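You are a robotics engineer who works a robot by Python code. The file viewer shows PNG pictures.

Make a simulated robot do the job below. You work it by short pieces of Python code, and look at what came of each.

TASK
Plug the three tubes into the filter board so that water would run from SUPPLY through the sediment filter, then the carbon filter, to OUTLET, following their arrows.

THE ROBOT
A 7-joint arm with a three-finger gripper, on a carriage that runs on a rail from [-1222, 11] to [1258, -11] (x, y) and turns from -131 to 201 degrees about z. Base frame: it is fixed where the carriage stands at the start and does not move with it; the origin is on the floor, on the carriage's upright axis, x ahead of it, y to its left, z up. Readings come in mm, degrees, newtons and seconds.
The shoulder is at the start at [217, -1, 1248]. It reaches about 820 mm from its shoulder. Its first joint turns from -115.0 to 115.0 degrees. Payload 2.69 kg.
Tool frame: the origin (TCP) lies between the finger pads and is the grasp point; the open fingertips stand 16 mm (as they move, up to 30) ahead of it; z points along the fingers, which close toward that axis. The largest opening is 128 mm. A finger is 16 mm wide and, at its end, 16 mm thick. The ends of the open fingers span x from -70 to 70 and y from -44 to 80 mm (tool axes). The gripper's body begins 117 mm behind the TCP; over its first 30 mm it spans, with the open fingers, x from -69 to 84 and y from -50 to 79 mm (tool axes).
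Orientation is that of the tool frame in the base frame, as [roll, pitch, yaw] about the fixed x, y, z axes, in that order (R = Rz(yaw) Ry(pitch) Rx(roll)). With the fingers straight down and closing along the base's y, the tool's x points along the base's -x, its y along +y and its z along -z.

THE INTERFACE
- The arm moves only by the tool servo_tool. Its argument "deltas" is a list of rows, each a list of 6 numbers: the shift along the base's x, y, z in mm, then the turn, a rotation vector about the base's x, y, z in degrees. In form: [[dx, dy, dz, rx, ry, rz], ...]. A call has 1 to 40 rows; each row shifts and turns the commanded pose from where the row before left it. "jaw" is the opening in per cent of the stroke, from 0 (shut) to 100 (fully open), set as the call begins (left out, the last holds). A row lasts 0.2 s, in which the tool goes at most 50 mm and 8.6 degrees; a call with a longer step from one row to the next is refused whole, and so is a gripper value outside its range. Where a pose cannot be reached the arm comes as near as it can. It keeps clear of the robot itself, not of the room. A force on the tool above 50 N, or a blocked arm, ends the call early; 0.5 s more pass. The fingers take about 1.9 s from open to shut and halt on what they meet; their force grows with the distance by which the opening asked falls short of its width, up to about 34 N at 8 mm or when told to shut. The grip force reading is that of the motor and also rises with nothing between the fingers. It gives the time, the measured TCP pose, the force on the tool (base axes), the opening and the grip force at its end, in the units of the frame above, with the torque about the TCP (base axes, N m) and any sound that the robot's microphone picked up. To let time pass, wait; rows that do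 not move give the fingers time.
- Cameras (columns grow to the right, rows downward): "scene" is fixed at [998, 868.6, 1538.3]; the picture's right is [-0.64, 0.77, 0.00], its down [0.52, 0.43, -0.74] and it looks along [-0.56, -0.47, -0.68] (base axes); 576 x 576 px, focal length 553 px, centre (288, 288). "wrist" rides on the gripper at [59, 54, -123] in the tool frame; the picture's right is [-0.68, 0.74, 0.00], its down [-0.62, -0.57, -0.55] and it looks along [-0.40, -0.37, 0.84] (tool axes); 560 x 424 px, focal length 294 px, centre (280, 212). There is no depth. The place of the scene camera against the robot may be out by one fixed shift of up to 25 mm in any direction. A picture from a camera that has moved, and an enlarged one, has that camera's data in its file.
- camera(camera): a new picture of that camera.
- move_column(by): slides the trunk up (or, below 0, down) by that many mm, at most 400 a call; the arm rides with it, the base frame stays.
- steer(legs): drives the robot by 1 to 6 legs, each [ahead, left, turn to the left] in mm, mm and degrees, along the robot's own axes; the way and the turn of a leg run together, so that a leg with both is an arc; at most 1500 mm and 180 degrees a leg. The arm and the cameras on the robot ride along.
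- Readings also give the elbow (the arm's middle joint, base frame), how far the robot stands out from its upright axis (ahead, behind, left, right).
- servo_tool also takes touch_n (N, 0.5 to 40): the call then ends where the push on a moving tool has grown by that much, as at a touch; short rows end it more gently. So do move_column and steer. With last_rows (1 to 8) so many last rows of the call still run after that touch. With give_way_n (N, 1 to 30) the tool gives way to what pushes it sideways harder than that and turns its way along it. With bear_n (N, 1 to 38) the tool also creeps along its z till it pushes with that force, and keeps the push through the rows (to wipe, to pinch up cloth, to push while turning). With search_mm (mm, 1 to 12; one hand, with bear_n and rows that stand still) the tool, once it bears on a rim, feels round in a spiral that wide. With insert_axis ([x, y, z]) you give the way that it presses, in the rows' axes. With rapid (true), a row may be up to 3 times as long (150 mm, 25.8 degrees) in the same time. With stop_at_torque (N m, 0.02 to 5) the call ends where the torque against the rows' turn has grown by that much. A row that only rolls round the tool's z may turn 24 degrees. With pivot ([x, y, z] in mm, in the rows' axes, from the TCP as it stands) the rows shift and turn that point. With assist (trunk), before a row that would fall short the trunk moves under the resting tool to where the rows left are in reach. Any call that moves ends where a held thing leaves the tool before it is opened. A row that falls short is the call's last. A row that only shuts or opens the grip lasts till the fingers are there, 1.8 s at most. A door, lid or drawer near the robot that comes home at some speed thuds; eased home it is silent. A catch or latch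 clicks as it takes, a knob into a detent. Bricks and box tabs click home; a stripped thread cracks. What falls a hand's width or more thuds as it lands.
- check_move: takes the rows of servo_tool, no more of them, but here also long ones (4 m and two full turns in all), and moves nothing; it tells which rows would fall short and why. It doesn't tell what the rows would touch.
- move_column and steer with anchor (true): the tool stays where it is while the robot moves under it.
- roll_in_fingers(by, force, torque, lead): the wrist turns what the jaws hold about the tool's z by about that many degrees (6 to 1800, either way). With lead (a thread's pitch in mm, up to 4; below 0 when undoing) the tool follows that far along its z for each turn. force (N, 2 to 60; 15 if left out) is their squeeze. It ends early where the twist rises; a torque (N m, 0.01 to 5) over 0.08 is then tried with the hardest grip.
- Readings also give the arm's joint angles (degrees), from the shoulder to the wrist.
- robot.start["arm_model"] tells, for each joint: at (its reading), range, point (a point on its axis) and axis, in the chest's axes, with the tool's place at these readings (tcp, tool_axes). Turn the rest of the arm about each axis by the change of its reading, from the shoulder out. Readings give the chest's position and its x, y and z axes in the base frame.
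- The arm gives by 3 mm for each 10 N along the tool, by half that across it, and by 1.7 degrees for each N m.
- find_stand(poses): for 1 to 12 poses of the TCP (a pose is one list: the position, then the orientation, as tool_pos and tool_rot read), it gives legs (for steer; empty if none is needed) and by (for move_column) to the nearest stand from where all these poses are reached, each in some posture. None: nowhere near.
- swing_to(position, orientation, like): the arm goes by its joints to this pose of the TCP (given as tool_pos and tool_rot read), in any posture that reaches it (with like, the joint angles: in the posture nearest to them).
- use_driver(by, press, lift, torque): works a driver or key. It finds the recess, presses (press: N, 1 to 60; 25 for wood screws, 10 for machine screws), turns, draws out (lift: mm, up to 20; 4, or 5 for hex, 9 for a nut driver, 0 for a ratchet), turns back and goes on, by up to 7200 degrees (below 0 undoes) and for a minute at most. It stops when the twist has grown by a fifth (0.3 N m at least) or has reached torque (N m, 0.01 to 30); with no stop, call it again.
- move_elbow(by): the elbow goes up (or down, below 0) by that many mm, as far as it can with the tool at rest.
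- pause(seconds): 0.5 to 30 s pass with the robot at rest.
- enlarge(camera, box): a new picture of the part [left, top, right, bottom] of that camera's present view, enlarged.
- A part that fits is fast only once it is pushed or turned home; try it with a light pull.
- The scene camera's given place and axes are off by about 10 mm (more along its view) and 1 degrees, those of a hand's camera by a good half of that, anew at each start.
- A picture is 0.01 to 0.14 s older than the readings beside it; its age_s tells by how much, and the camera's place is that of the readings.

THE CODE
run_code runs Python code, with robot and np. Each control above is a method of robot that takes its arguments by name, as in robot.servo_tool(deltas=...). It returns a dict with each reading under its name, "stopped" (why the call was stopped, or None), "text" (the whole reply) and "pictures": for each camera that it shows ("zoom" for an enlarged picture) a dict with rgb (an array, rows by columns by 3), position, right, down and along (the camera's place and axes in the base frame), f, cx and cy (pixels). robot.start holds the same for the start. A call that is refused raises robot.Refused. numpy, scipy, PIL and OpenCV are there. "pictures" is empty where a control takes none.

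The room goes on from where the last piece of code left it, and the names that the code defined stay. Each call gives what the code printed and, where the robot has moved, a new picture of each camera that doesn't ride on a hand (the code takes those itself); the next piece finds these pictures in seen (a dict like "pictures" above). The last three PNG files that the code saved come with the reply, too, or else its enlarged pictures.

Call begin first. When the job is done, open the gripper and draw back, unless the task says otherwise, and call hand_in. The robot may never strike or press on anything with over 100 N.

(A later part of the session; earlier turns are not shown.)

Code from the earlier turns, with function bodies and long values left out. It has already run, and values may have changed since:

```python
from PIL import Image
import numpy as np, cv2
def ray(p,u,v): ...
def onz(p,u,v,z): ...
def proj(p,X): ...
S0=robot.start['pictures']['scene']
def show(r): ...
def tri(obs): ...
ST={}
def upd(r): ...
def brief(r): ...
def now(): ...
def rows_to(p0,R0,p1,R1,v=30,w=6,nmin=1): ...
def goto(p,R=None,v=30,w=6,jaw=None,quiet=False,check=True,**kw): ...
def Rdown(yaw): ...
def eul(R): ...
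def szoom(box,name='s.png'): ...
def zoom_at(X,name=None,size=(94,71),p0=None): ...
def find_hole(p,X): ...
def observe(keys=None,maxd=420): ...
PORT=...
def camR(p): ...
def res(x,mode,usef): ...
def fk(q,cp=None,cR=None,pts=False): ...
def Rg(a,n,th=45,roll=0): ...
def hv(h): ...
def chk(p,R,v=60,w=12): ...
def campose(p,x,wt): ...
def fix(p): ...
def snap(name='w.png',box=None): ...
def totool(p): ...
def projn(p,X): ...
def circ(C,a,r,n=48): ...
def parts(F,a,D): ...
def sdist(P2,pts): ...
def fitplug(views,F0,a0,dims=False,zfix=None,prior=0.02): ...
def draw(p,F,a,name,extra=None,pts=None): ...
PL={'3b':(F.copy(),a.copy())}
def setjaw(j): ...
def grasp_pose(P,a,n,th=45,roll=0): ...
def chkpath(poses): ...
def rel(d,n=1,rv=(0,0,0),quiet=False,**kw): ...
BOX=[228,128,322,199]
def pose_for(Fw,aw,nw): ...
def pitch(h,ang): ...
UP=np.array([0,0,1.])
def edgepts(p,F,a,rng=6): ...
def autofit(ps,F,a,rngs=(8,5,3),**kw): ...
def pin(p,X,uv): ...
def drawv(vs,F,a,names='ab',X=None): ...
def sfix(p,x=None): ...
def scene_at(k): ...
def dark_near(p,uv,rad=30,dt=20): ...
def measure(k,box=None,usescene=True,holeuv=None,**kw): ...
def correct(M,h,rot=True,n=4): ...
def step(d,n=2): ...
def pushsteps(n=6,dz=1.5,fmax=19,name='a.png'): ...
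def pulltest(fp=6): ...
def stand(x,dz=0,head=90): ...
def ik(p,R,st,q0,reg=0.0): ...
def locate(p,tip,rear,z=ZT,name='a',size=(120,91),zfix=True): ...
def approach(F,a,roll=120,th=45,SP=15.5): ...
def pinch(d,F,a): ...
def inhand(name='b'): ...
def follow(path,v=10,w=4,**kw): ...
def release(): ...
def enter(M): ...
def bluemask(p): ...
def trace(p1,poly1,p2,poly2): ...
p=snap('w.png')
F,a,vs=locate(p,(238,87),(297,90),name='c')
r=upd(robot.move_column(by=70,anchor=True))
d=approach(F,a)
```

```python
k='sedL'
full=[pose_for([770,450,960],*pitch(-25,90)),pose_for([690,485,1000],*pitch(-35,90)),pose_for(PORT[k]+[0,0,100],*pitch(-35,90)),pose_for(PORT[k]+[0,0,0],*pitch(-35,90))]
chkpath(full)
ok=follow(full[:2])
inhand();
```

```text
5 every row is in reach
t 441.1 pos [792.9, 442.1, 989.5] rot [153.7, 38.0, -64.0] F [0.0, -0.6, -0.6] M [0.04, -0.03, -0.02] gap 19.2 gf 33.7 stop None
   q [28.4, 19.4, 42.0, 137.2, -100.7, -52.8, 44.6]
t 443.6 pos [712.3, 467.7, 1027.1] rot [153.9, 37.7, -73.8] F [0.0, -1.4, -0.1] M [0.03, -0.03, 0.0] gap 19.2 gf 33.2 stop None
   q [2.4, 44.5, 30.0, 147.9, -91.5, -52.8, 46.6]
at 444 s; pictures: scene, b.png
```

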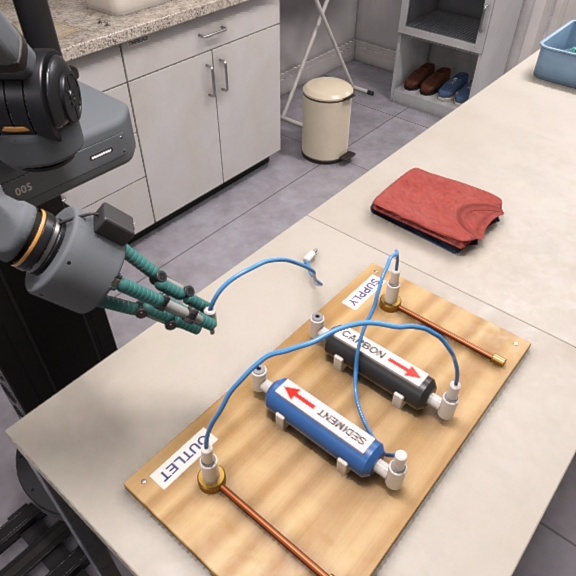

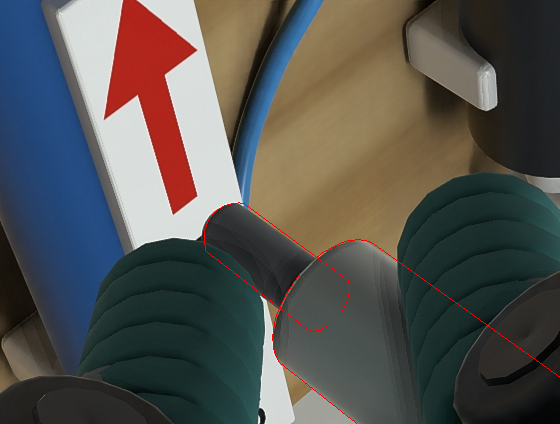

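```python
ok=follow([pose_for(PORT[k]+[10,-5,80],*pitch(-35,90)),pose_for(PORT[k]+[0,0,32],*pitch(-35,90))])
if ok: M=measure(k)
```

```text
t 449.5 pos [659.8, 485.9, 978.8] rot [153.8, 37.6, -74.3] F [0.4, 1.0, 0.0] M [-0.01, -0.01, 0.01] gap 19.2 gf 33.7 stop None
   q [-22.5, 67.0, 44.6, 139.0, -83.3, -51.5, 38.2]
t 451.0 pos [653.1, 490.6, 932.3] rot [154.0, 37.9, -73.7] F [0.2, 0.4, -0.2] M [-0.03, 0.0, 0.02] gap 19.2 gf 33.6 stop None
   q [-25.0, 68.1, 53.4, 135.0, -77.2, -51.3, 30.8]
hole (array([126. , 143.9]), array([21.8, 33.6]))
shift [0.1 0.2 0.1] tip [0.94, 0.57, 16.31] axis [0.014, -0.013, -1.0] e 0.11 Ft [ 1.7 -0.9 37.9] [0.627, -0.35, 0.696]
at 451 s; pictures: scene, a.png, b.png
```

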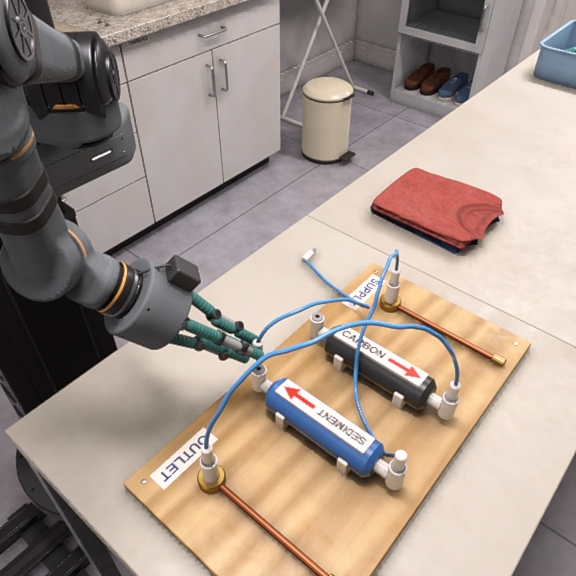

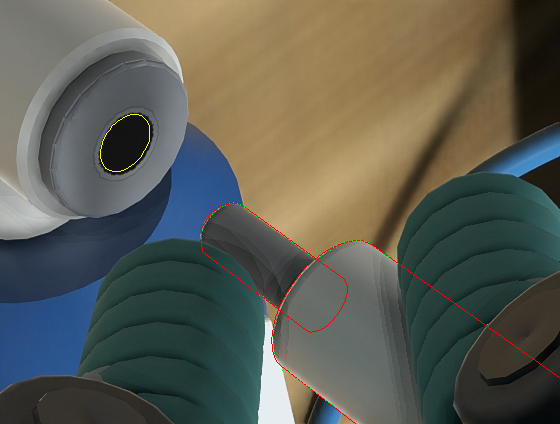

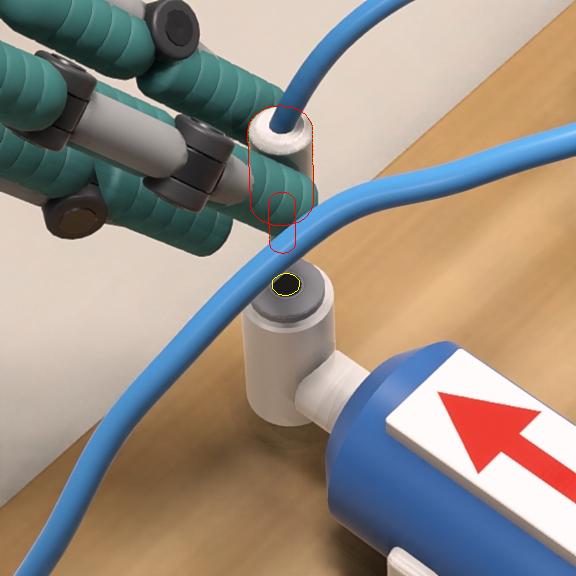

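```python
correct(M,7)
M=measure(k)
szoom([280,225,400,345],'c.png');
```

```text
t 452.5 pos [653.2, 488.6, 923.4] rot [153.4, 39.2, -74.1] F [-0.4, 0.0, 0.5] M [-0.02, 0.02, 0.02] gap 19.2 gf 34.0 stop None
   q [-25.1, 69.7, 56.8, 133.8, -76.2, -52.6, 28.0]
hole (array([176.1, 196. ]), array([20.5, 34.5]))
shift [ 0.1 -0.4 -0.5] tip [0.04, -0.36, 6.89] axis [-0.001, 0.003, -1.0] e 0.13 Ft [ 1.6 -1.  38.2] [0.628, -0.349, 0.695]
at 453 s; pictures: scene, a.png, b.png, c.png
```

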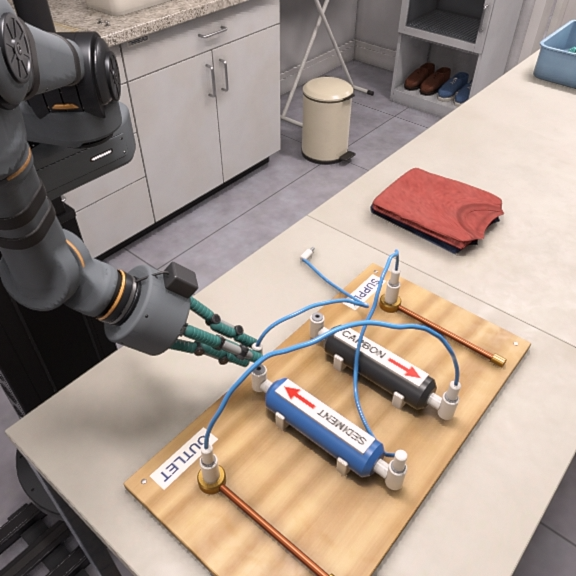

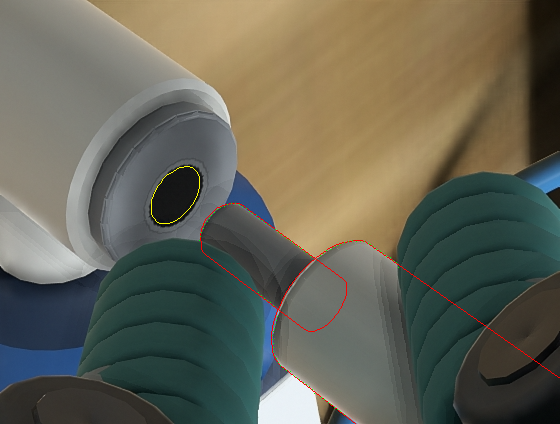

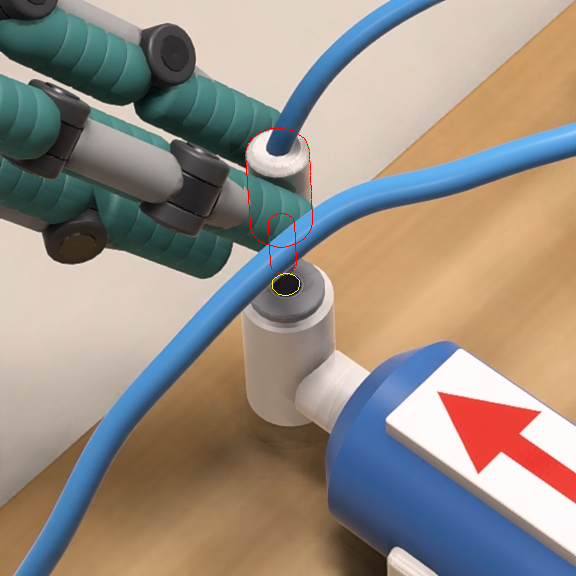

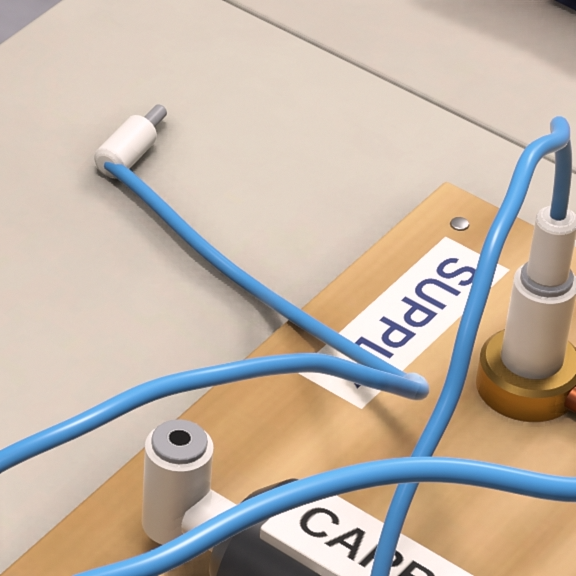

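```python
enter(M)
```

```text
[654.3 491.1 917.5]
t 458.4 pos [652.7, 489.4, 910.4] rot [153.4, 39.3, -74.0] F [-0.9, -0.3, -0.7] M [-0.02, -0.01, 0.01] gap 19.2 gf 34.2 stop stopped in row 14: the force on the tool changed by as much as was asked; the commanded pose now lies on the row's line, as far along as the tool got
   q [-25.4, 70.1, 59.6, 132.1, -75.1, -52.8, 26.3]
   ! stopped in row 14: the force on the tool changed by as much as was asked; the commanded pose now lies on the row's line, as far along as the tool got
[-0.63, -0.33, -0.52] [652.7, 489.4, 910.4]
at 459 s; pictures: scene, a.png, c.png
```

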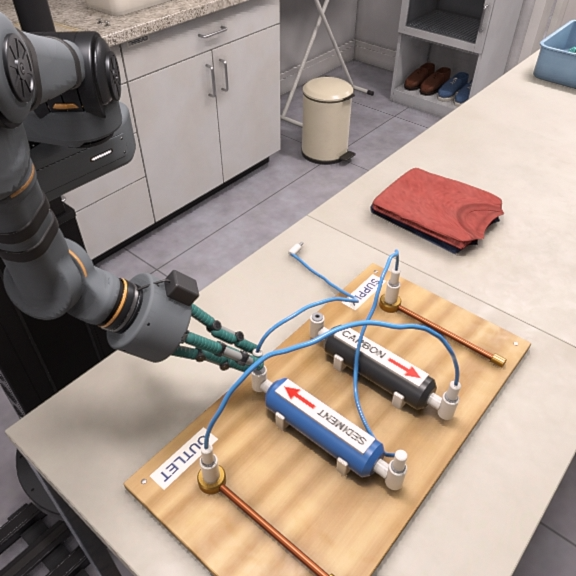

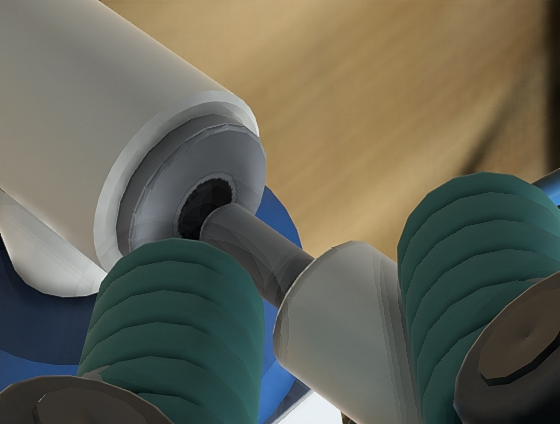

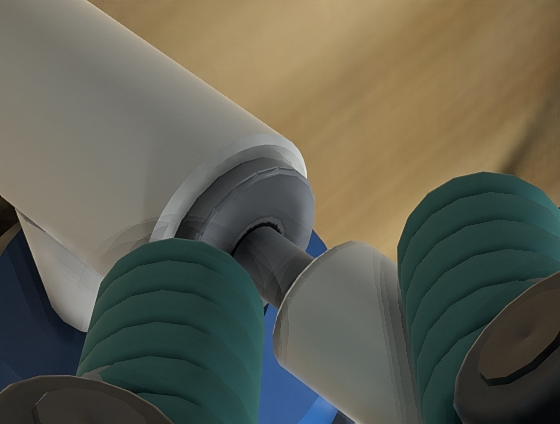

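```python
tiles=[]
for i in range(15):
    r=step([0,0,-1.5]);s=robot.camera(camera='scene')['pictures']['scene'];tiles.append(cv2.resize(s['rgb'][200:330,240:400],None,fx=1.5,fy=1.5,interpolation=cv2.INTER_CUBIC))
    if np.linalg.norm(r['mean force'])>17 or r['stopped']: break
while len(tiles)%4: tiles.append(tiles[-1]*0)
Image.fromarray(np.vstack([np.hstack(tiles[i:i+4]) for i in range(0,len(tiles),4)])).save('a.png')
snap('b.png',BOX);
```

```text
[652.9, 489.4, 910.3] F [-0.99, -1.11, 2.73] M [0.01, 0.1, 0.04] gap 19.2 []
[653.2, 490.4, 907.9] F [-1.64, -1.07, 2.8] M [-0.02, 0.06, 0.06] gap 19.2 []
[654.0, 489.8, 905.4] F [-1.11, -0.78, 4.42] M [0.07, 0.17, 0.02] gap 19.2 []
[653.9, 489.7, 905.1] F [-0.7, 0.22, 5.42] M [0.1, 0.12, -0.01] gap 19.2 []
[653.4, 490.0, 904.6] F [-1.61, -0.21, 7.9] M [0.11, 0.2, 0.0] gap 19.2 []
[653.4, 489.2, 904.0] F [-1.0, -0.17, 9.67] M [0.16, 0.23, 0.03] gap 19.2 []
[653.8, 489.9, 903.7] F [-0.34, -1.09, 12.98] M [0.16, 0.28, 0.04] gap 19.2 []
[652.9, 488.9, 900.9] F [-1.54, 0.07, 9.72] M [0.14, 0.24, 0.03] gap 19.2 ['heard: snap']
[652.8, 488.1, 899.4] F [-1.47, 0.0, 9.96] M [0.13, 0.24, 0.04] gap 19.2 []
[652.8, 488.0, 899.3] F [-1.69, 0.78, 14.12] M [0.18, 0.28, -0.03] gap 19.2 []
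[652.9, 487.9, 899.1] F [-1.67, 1.28, 19.24] M [0.22, 0.41, -0.04] gap 19.2 []
at 475 s; pictures: scene, a.png, b.png
```

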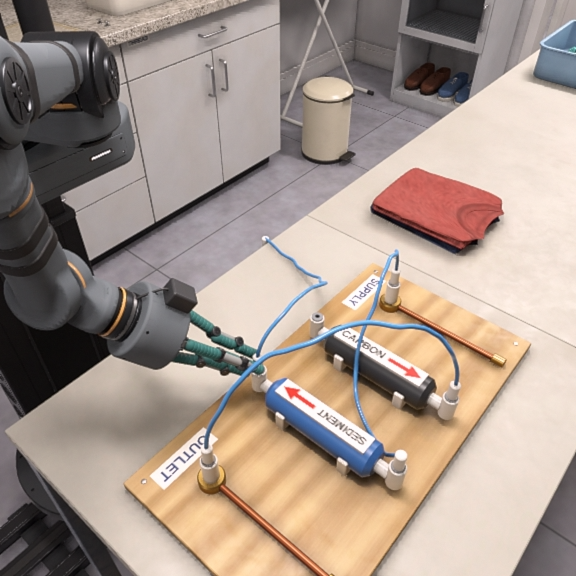

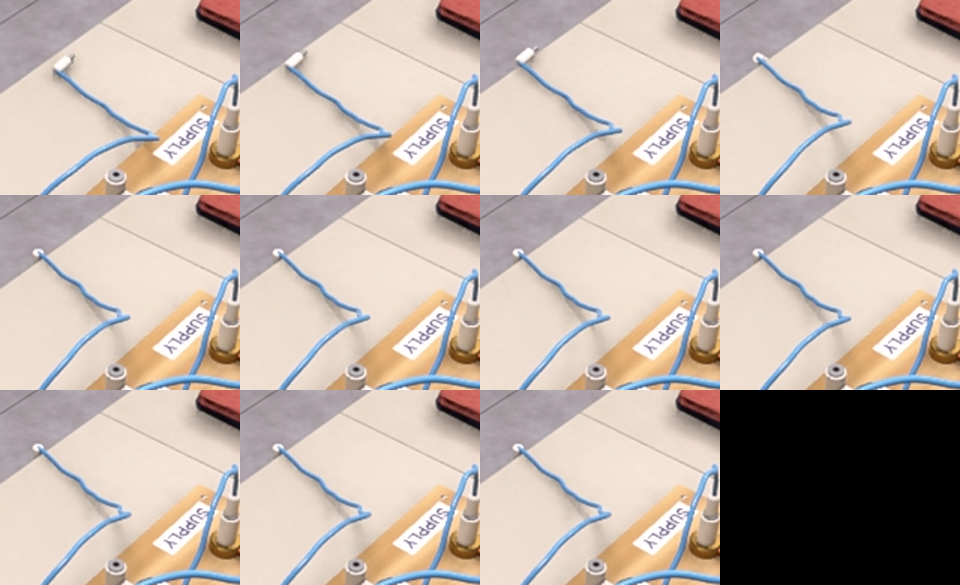

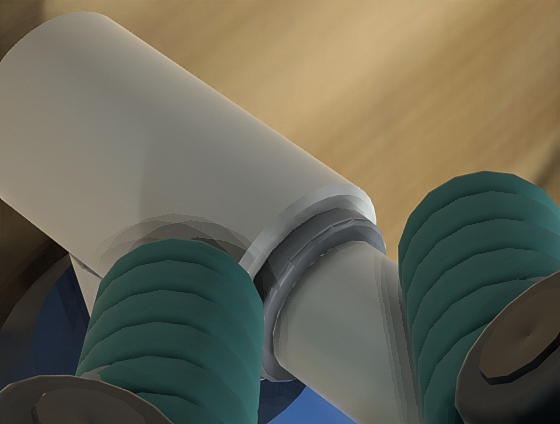

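```python
pulltest(4)
release()
szoom([230,200,350,320],'b.png');snap('c.png');
```

```text
[652.4, 488.4, 899.5] F [0.59, -0.73, 4.99] M [0.05, 0.12, 0.02] gap 19.2 []
[652.4, 488.4, 899.6] F [-0.55, 0.83, 2.88] M [0.02, 0.07, 0.02] gap 19.2 []
[652.4, 488.6, 899.7] F [-1.54, -1.11, -0.34] M [-0.05, 0.07, 0.04] gap 19.2 []
[652.3, 488.6, 899.8] F [-0.45, -1.51, -3.9] M [-0.1, -0.06, 0.05] gap 19.2 []
[653.0, 491.7, 900.0] F [0.89, -2.25, -7.79] M [-0.16, -0.17, 0.02] gap 19.2 []
[653.1, 491.6, 899.9] F [0.69, -1.26, -1.6] M [-0.06, -0.09, 0.0] gap 19.2 []
35.8 [-0.42, -0.01, -0.06]
t 485.1 pos [683.3, 468.2, 935.1] rot [153.4, 39.1, -73.9] F [0.2, 0.0, 0.3] M [-0.01, -0.01, 0.03] gap 35.8 gf 0.1 stop None
   q [-18.3, 69.2, 54.0, 136.8, -82.8, -51.0, 27.3]
at 486 s; pictures: scene, a.png, b.png, c.png
```

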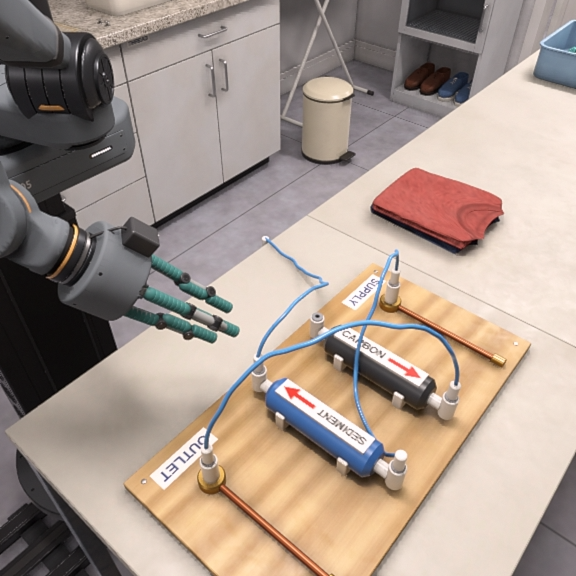

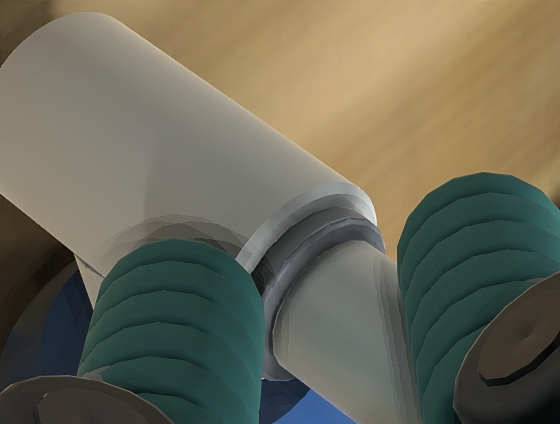

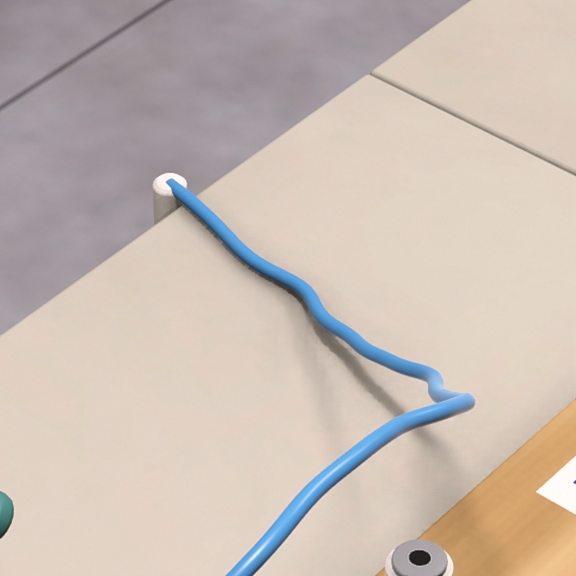

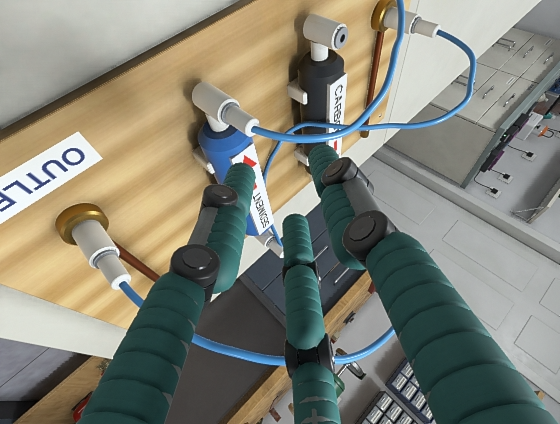

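```python
r=upd(robot.move_column(by=60));brief(r)
P=[([700,400,1060],Rdown(-80)),([520,330,1060],Rdown(-100)),([380,290,1000],Rdown(-120))]
chkpath(P)
print(onz(sfix(S0),265,238,803))
ok=follow(P,v=25,w=6)
now();p=snap('w.png');print(ST['r']['chest position'])
```

```text
t 487.3 pos [683.7, 469.3, 1053.5] rot [153.4, 38.9, -73.9] F [-0.7, 0.0, 0.9] M [0.01, -0.03, -0.03] gap 35.8 gf 0.0 stop None
   q [-21.1, 72.5, 42.6, 138.4, -92.5, -53.2, 41.7]
6 would fall short: row 2, 3, 4, 5, 6 (row 2: joint 4, 5 at its end (1 is at the shoulder); short by 4.0 mm and 3.0 degrees; another posture of the arm reaches the last pose; with assist the robot looks for a place from which the rows are in reach)
[328.6 245.4 803. ]
would fall short: row 5, 6, 7, 8, 9, 10, 11, 12, 13, 14 (row 5: joint 4, 5 at its end (1 is at the shoulder); short by 5.0 mm and 3.0 degrees; another posture of the arm reaches the last pose; with assist the robot looks for a place from which the rows are in reach)
[698.7, -6.7, 1295.1]
at 488 s; pictures: scene, w.png
```

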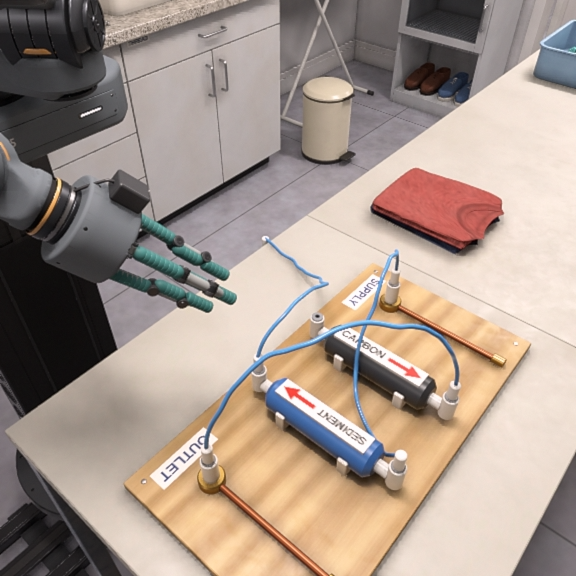

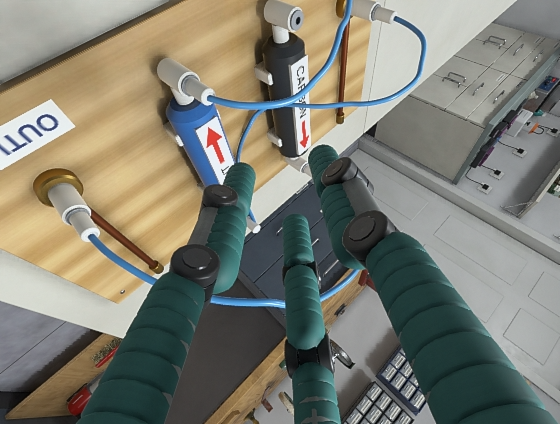

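```python
print(ST['r']['trunk travel left (down, up)'])
r=upd(robot.move_column(by=70))
ok=follow([(ST['p']+[10,20,70],ST['R'])],v=20)
r=upd(robot.swing_to(position=[700,500,1200],orientation=[180,0,-90],like=[0,0,15,110,-20,65,-22]));brief(r)
```

```text
[-909.0, 81.0]
t 490.5 pos [693.2, 487.0, 1194.1] rot [153.5, 38.8, -73.7] F [0.8, -0.8, -0.4] M [0.02, -0.02, -0.04] gap 35.8 gf 0.1 stop None
   q [-16.9, 65.5, 26.1, 136.9, -102.2, -61.0, 66.4]
t 494.0 pos [699.6, 499.6, 1200.1] rot [-179.7, 0.1, -89.7] F [0.4, -0.9, 0.1] M [0.03, -0.03, -0.03] gap 35.8 gf 0.0 stop None
   q [-12.2, 16.3, 15.7, 122.3, -13.0, 48.9, -18.5]
at 494 s; pictures: scene
```

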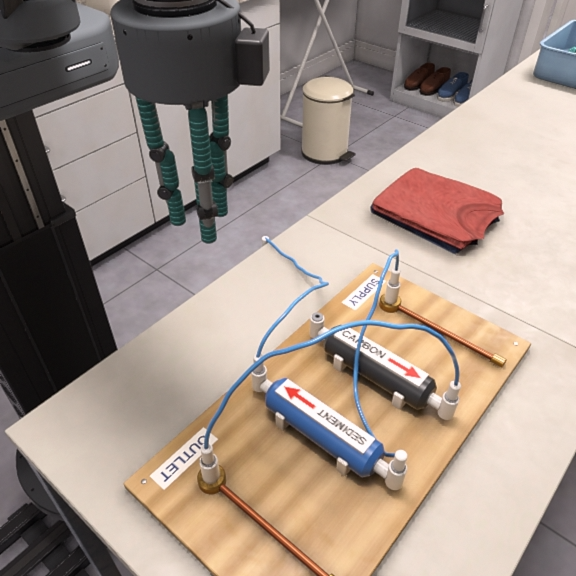

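```python
r=upd(robot.steer(legs=[[0,0,40]]));brief(r);print(r['robot x, y, heading'])
ok=follow([([335,270,1150],Rdown(-50))],v=25,jaw=70)
r=upd(robot.move_column(by=-160));brief(r)
ok=follow([([330,255,910],Rdown(-45))],v=20)
now();p=snap('w.png');pz=zoom_at([329,243,795],'a.png',size=(120,91))
```

```text
t 496.4 pos [370.9, 381.5, 1200.3] rot [-179.8, 0.2, -49.2] F [0.8, -0.8, -0.1] M [-0.02, 0.01, 0.02] gap 35.8 gf 0.1 stop None
   q [-12.1, 16.3, 15.6, 122.3, -13.0, 48.7, -18.5]
[698.2, -5.8, 128.6]
t 498.1 pos [335.2, 271.1, 1150.7] rot [-179.7, 0.2, -49.8] F [0.2, -0.3, 0.6] M [-0.02, 0.02, -0.01] gap 89.4 gf 0.0 stop None
   q [-26.6, 17.3, 16.9, 138.4, -7.9, 28.4, 1.5]
t 500.6 pos [335.1, 270.8, 990.6] rot [-179.7, 0.2, -49.8] F [0.7, 1.1, 0.2] M [0.03, -0.02, -0.03] gap 89.4 gf 0.2 stop None
   q [-26.1, 16.7, 17.0, 138.5, -7.6, 28.2, 1.4]
t 502.0 pos [329.4, 255.7, 907.6] rot [179.9, -0.5, -45.6] F [0.0, 0.3, -0.8] M [0.01, 0.03, -0.02] gap 89.4 gf 0.0 stop None
   q [-28.3, 17.2, 35.1, 141.1, 0.6, 5.0, 2.7]
at 502 s; pictures: scene, w.png, a.png
```

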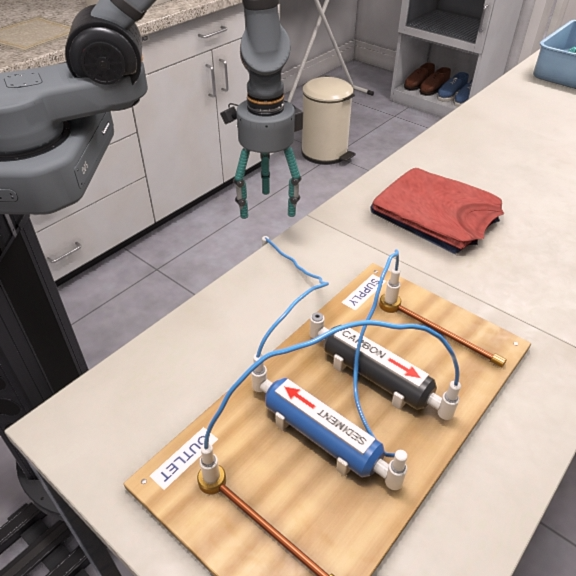

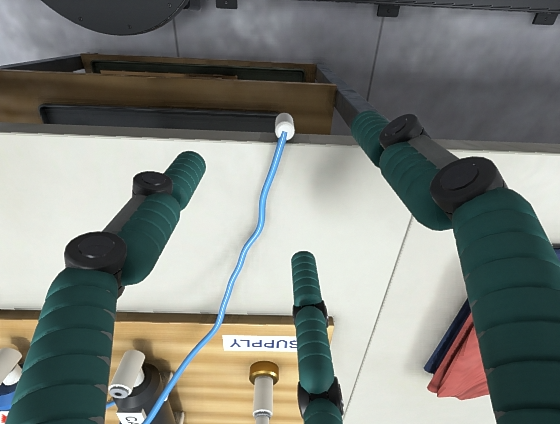

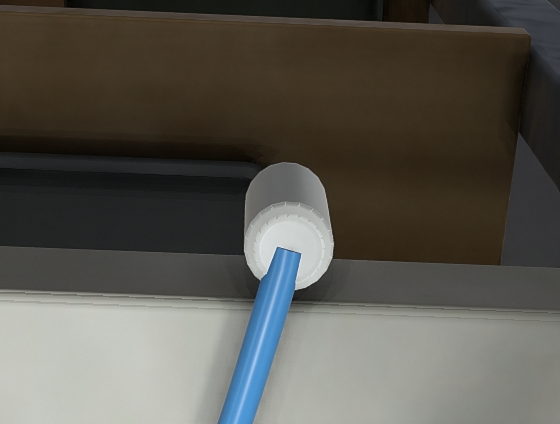

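```python
sz=sfix(szoom([217,190,313,286],'s.png'))
T,e=tri([(pz,289,250),(sz,(170/4.8+230-217)*6,(184/4.8+200-190)*6)]);print('top',T,e)
for uv in[(10,297),(280,305),(550,314)]: print('edge',onz(pz,*uv,800))
for uv in[(10,133),(550,153)]: print('edge',onz(p,*uv,800))
F,a,e,vs=autofit([pz,sz],T-[0,0,28],np.array([0,0,-1.]),rngs=(8,5,3));print(F,a.round(3).tolist(),e,F-28*a);drawv(vs,F,a)
print('tube',onz(pz,236,420,804),onz(p,262,215,812))
```

```text
top [328.4 246.7 802.7] [np.float64(0.24790960671769902), np.float64(0.24790960671755682)]
edge [375.4 257.2 800. ]
edge [329.3 257.3 800. ]
edge [282.6 257.5 800. ]
edge [542.3 255.1 800. ]
edge [110.3 258.9 800. ]
[328.2 246.6 776.2] [-0.001, 0.007, -1.0] 0.1750466253825752 [328.3 246.4 804.2]
tube [336.4 277.1 804. ] [345.6 318.2 812. ]
at 502 s; pictures: s.png, a.png, b.png
```

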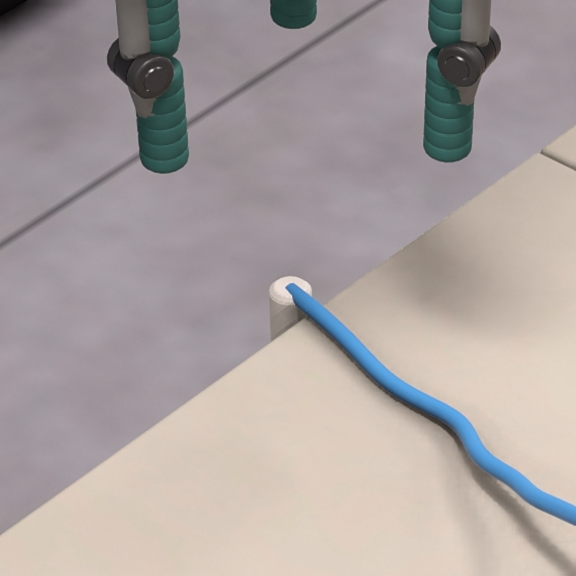

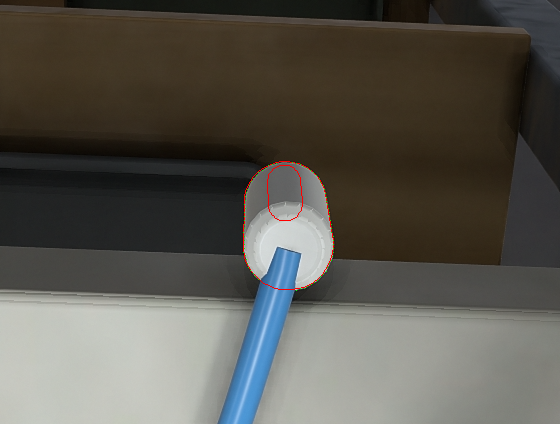

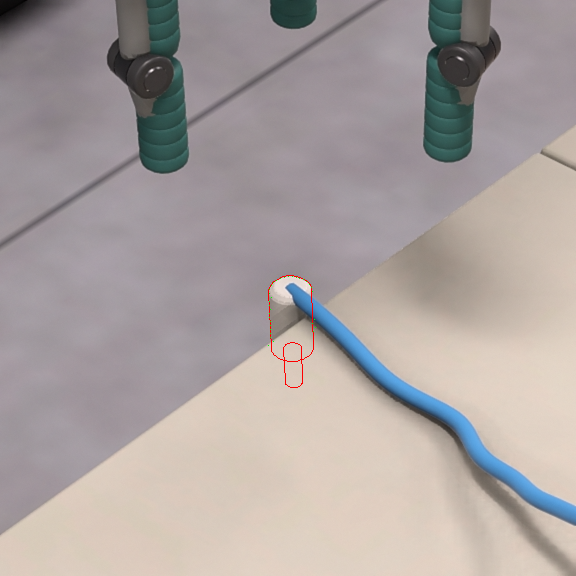

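```python
td=hv(75);TP=np.array([328.3,246.5,0])+40*td-3.7*hv(-15)
ok=follow([([TP[0],TP[1],880],Rdown(-45))],v=10,jaw=25)
now();q=snap(None);ST['p']=q['tp']
goto([TP[0],TP[1],842],Rdown(-45),v=5,touch_n=3);now()
q=snap(None,[200,110,380,246]);print(q['tp'])
rr=ST['r']['finger_gap']/2+8
draw(q,None,None,'a.png',[circ(np.r_[q['tp'][:2],803]+hv(az)*rr,UP,8) for az in(-135,105,-15)])
szoom([225,180,345,300],'b.png');
```

```text
t 503.8 pos [334.1, 286.3, 880.0] rot [179.9, -0.2, -44.7] F [-0.9, -0.3, -0.7] M [0.01, -0.01, -0.04] gap 32.6 gf 0.1 stop None
   q [-25.5, 18.4, 41.2, 137.2, 0.6, 1.9, -0.9]
t 506.3 pos [336.2, 285.6, 841.3] rot [179.9, -0.1, -44.7] F [-0.3, -0.8, 0.3] M [-0.01, -0.01, -0.01] gap 32.6 gf 0.1 stop None
   q [-26.3, 19.9, 50.1, 135.1, 1.0, -5.8, 2.0]
[335.  285.  841.5]
at 507 s; pictures: scene, a.png, b.png
```

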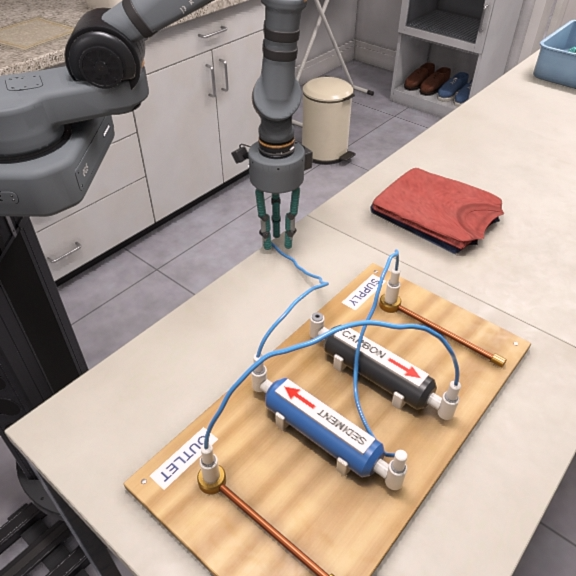

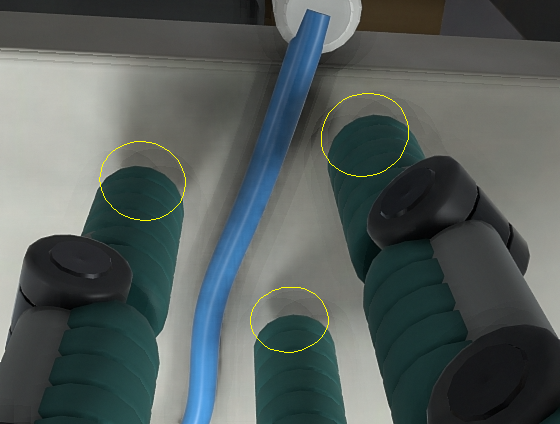

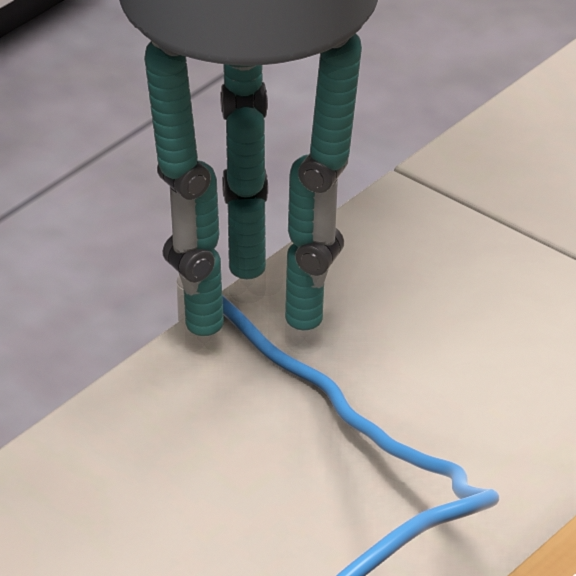

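```python
rel([0,0,25],3,quiet=True)
r=upd(robot.move_column(by=-110,anchor=True));brief(r);now();q=snap(None);ST['p']=q['tp']
goto([TP[0],TP[1],840],Rdown(-45),v=5,touch_n=3);now();q=snap(None);print(q['tp'])
rel([TP[0]-q['tp'][0],TP[1]-q['tp'][1],-3],2,quiet=True)
rel([0,0,-12],18,touch_n=3)
rel([0,0,0.8],1,quiet=True)
r=setjaw(9);brief(r);print(r['mean force'])
snap('a.png',[200,90,380,226]);szoom([225,180,345,300],'b.png');
```

```text
t 509.1 pos [335.8, 284.4, 867.2] rot [-179.9, 0.0, -45.0] F [0.2, -0.2, 0.8] M [0.01, 0.02, -0.02] gap 32.6 gf 0.1 stop None
   q [-21.1, 11.5, 41.8, 138.3, 0.0, -0.1, 3.7]
   ! out of reach, approached as far as the arm can: row 1
t 511.2 pos [335.3, 286.4, 840.2] rot [-179.9, -0.1, -45.1] F [-0.7, 0.5, -0.1] M [-0.01, -0.02, -0.04] gap 32.6 gf 0.0 stop None
   q [-21.3, 12.2, 48.0, 136.5, 0.8, -5.2, 5.0]
[334.9 286.4 840.3]
t 515.9 pos [337.5, 287.0, 829.5] rot [-179.9, 0.0, -45.0] F [0.1, 0.1, 0.2] M [0.03, -0.02, -0.06] gap 32.6 gf 0.1 stop stopped in row 14: the force on the tool changed by as much as was asked; the commanded pose now lies on the row's line, as far along as the tool got
   q [-21.4, 12.3, 50.4, 135.8, 1.5, -7.2, 5.3]
   ! stopped in row 14: the force on the tool changed by as much as was asked; the commanded pose now lies on the row's line, as far along as the tool got
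t 517.6 pos [335.8, 285.7, 831.0] rot [-179.9, 0.0, -45.0] F [0.4, -0.2, -0.4] M [0.02, -0.01, 0.03] gap 12.2 gf 2.9 stop None
   q [-21.4, 12.4, 50.2, 136.0, 1.3, -7.1, 5.4]
[-0.12, -0.35, 0.18]
at 518 s; pictures: scene, a.png, b.png
```

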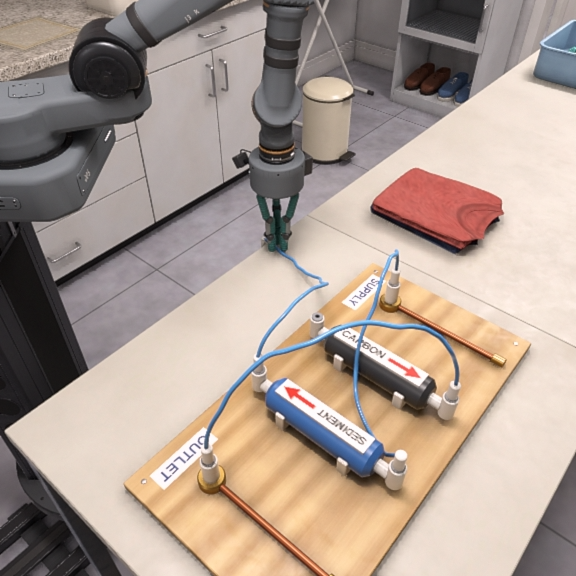

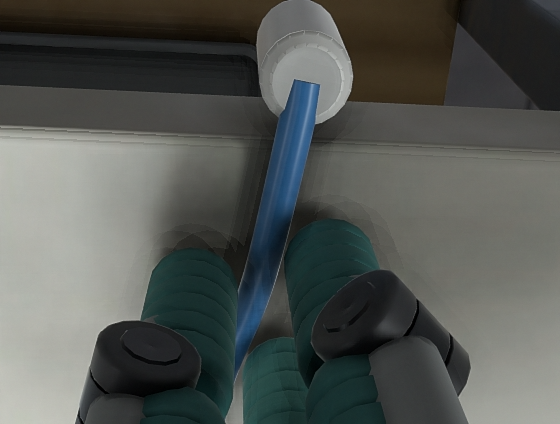

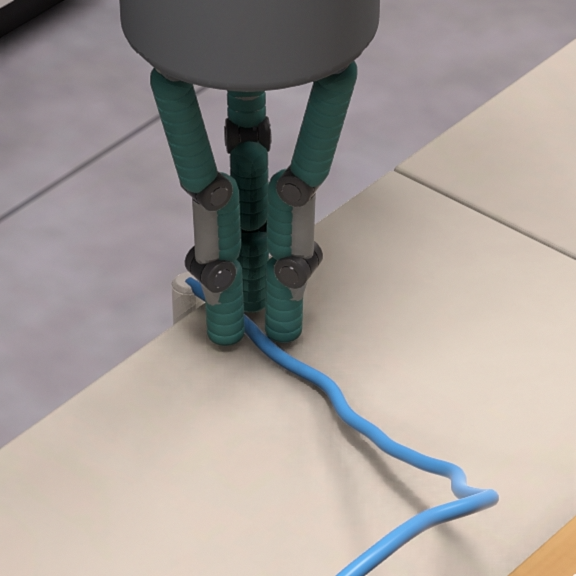

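```python
rel([-4.5,-18,0.5],12,touch_n=5)
now();snap('c.png',[200,90,380,226])
r=setjaw(25);brief(r)
rel([0,0,40],8)
r=robot.pause(seconds=2);upd(r)
pz=zoom_at([324,228,795],'a.png',size=(140,106));sz=sfix(szoom([217,190,313,286],'b.png'))
```

```text
t 520.4 pos [330.9, 269.5, 831.5] rot [-179.9, 0.0, -45.0] F [-0.2, -0.1, 0.1] M [0.03, -0.02, 0.03] gap 12.2 gf 3.4 stop None
   q [-23.7, 12.3, 50.2, 137.6, 2.1, -8.9, 7.9]
t 522.3 pos [330.9, 269.6, 831.5] rot [-179.9, 0.0, -45.0] F [1.0, -0.1, -0.3] M [-0.03, -0.02, -0.02] gap 32.4 gf 0.0 stop None
   q [-23.7, 12.3, 50.2, 137.5, 1.9, -8.9, 8.0]
t 524.3 pos [331.5, 268.6, 870.4] rot [-179.9, 0.0, -45.1] F [0.2, 0.7, 0.7] M [0.02, -0.01, -0.01] gap 32.4 gf 0.1 stop None
   q [-23.2, 11.6, 40.9, 140.2, -0.8, -1.2, 7.2]
at 526 s; pictures: scene, c.png, a.png, b.png
```

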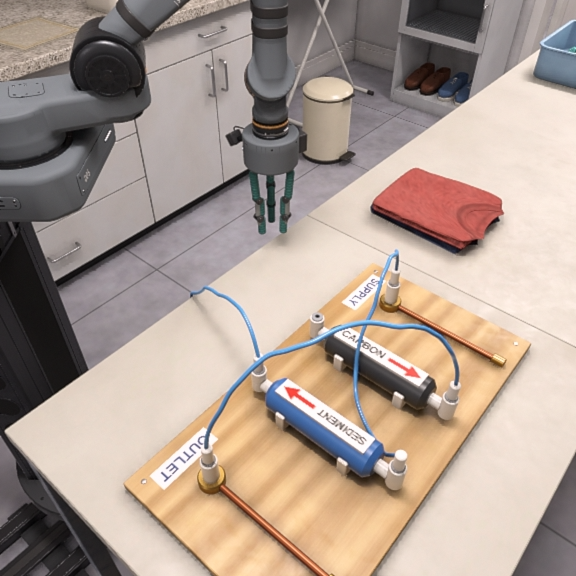

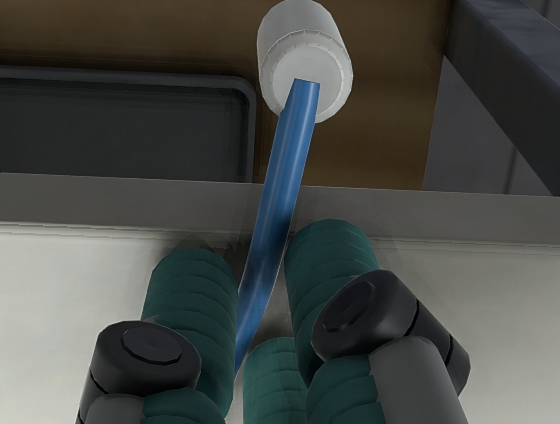

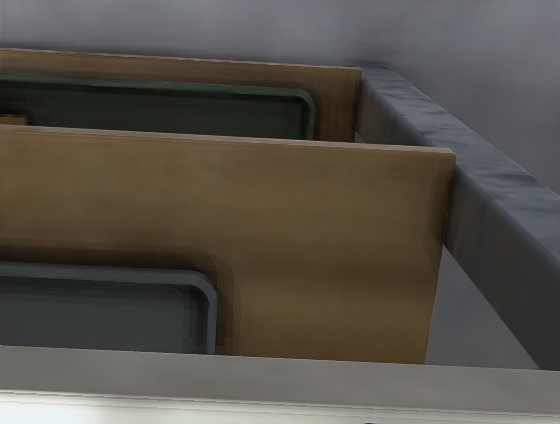

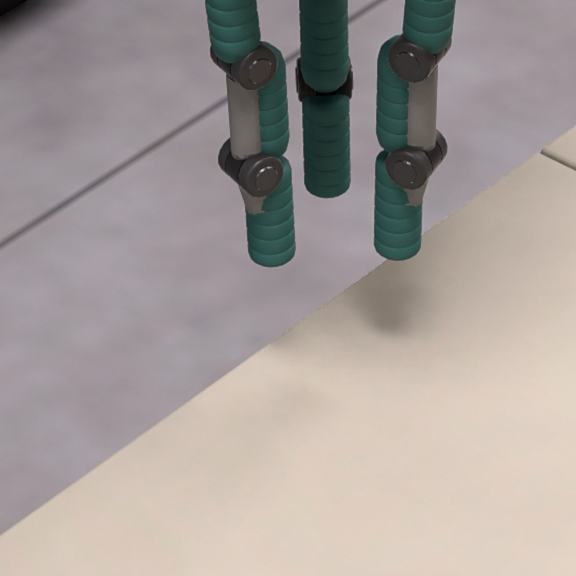

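```python
p=snap('a.png');sz=sfix(szoom([160,255,290,385],'b.png'))
print(onz(sfix(S0),192,295,803))
```

```text
[543.8 255.2 803. ]
at 526 s; pictures: a.png, b.png
```

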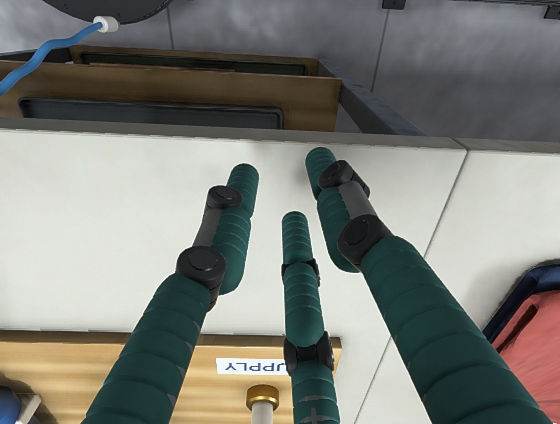

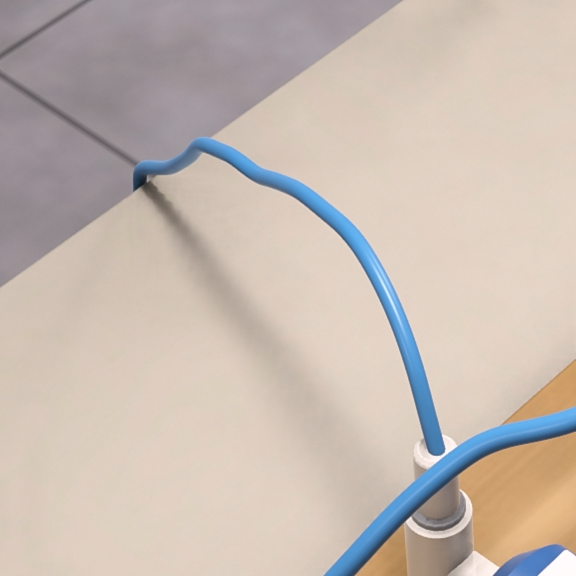

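```python
p1=snap(None,[60,0,154,71]);Image.fromarray(p1['rgb']).save('a.png')
ok=follow([([350,215,900],Rdown(-90))],v=12,w=5,jaw=80)
now();p2=snap('b.png')
```

```text
t 528.9 pos [349.8, 213.7, 900.5] rot [180.0, 0.1, -90.2] F [-0.2, -0.2, 0.1] M [-0.06, -0.01, 0.02] gap 101.8 gf 0.1 stop None
   q [-60.9, 62.0, 33.8, 138.7, -2.9, 8.5, 36.8]
at 529 s; pictures: scene, a.png, b.png
```

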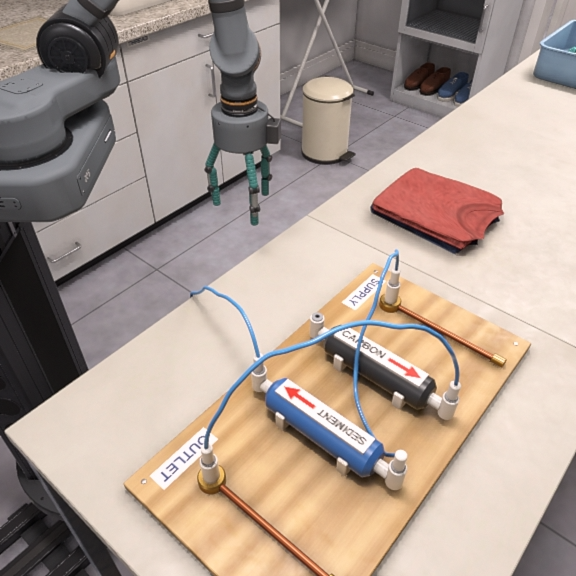

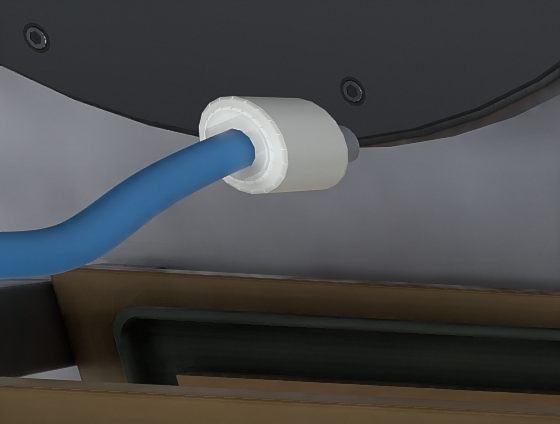

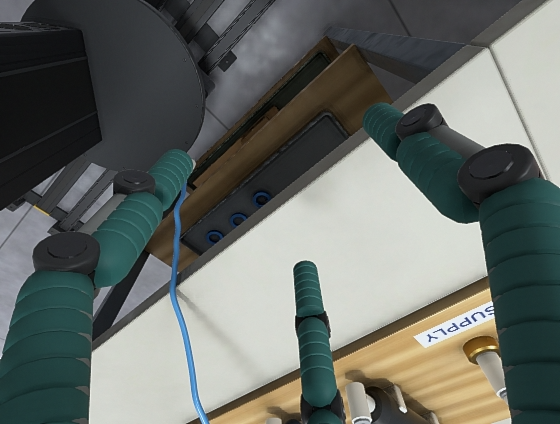

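```python
ok=follow([([380,190,890],Rdown(-105))],v=12,w=5,jaw=25)
now();p2=snap('b.png')
```

```text
t 530.6 pos [379.2, 192.0, 889.1] rot [179.8, -0.3, -105.2] F [-0.2, -1.0, 0.5] M [-0.01, -0.01, 0.0] gap 31.6 gf 0.2 stop None
   q [-71.4, 77.7, 36.1, 140.5, 3.7, 4.0, 42.2]
at 531 s; pictures: scene, b.png
```

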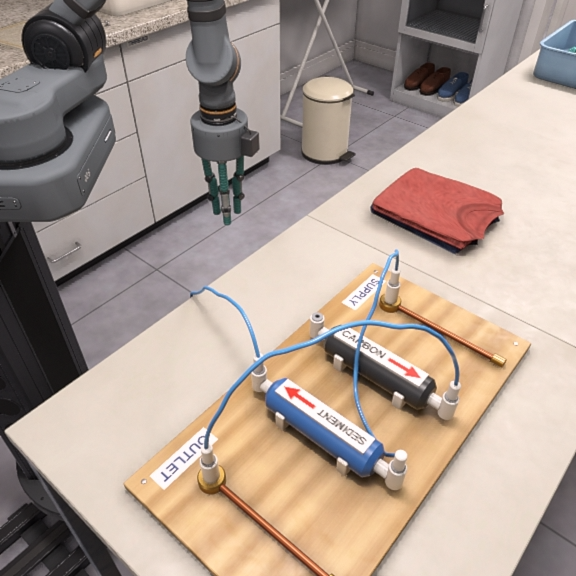

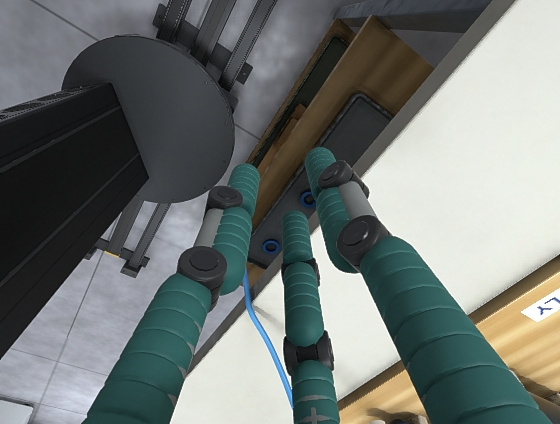

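```python
r=setjaw(100);p2=snap('b.png')
o,d=ray(p1,240,145);print([ (s,(o+d*s).round(),proj(p2,o+d*s).round()) for s in (300,350,400,450)])
```

```text
[(300, array([473., 197., 722.]), array([242., 194.])), (350, array([496., 199., 677.]), array([238., 190.])), (400, array([518., 200., 633.]), array([235., 188.])), (450, array([541., 201., 588.]), array([233., 185.]))]
at 533 s; pictures: scene, b.png
```

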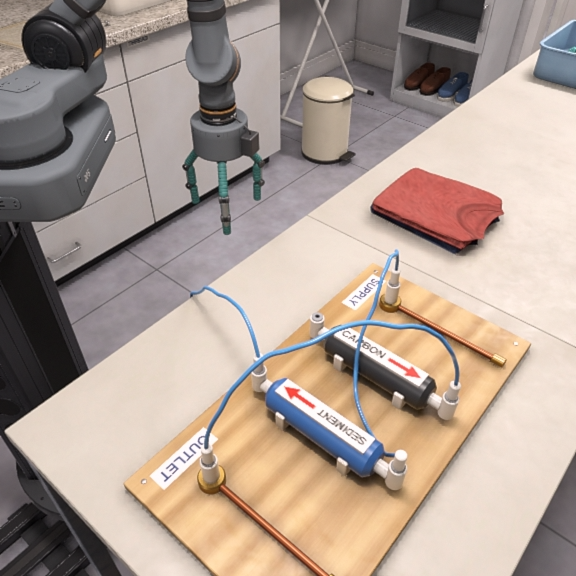

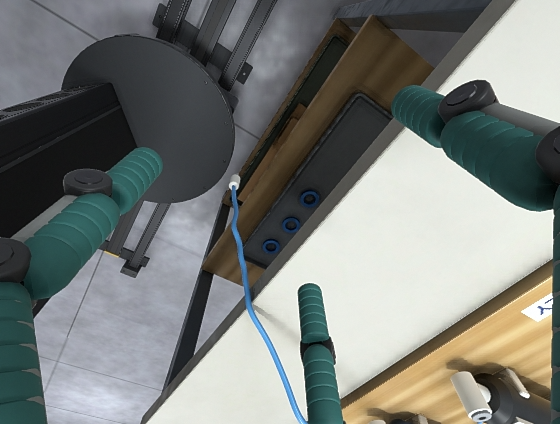

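```python
p3=snap('a.png',[190,150,284,221])
# depth from the known sleeve width
for s in (350,380,400,420):
    T=ray(p1,240,145)[0]+ray(p1,240,145)[1]*s
    F,a,e,vs=autofit([p1],T-[0,0,28],np.array([0,0,-1.]),rngs=(10,6,4,3),prior=0.005);print(s,F-28*a,a.round(2).tolist(),e)
drawv(vs,F,a,'b');draw(p3,F,a,'a.png')
```

```text
350 [529.8 200.6 610.9] [0.01, -0.0, -1.0] 0.06738836022734225
380 [529.7 200.6 611.3] [0.01, -0.0, -1.0] 0.06518137490838447
400 [529.7 200.6 611.2] [0.01, -0.0, -1.0] 0.06591653240404963
420 [529.7 200.6 611.2] [0.01, -0.0, -1.0] 0.0660486764433892
at 533 s; pictures: b.png, a.png
```

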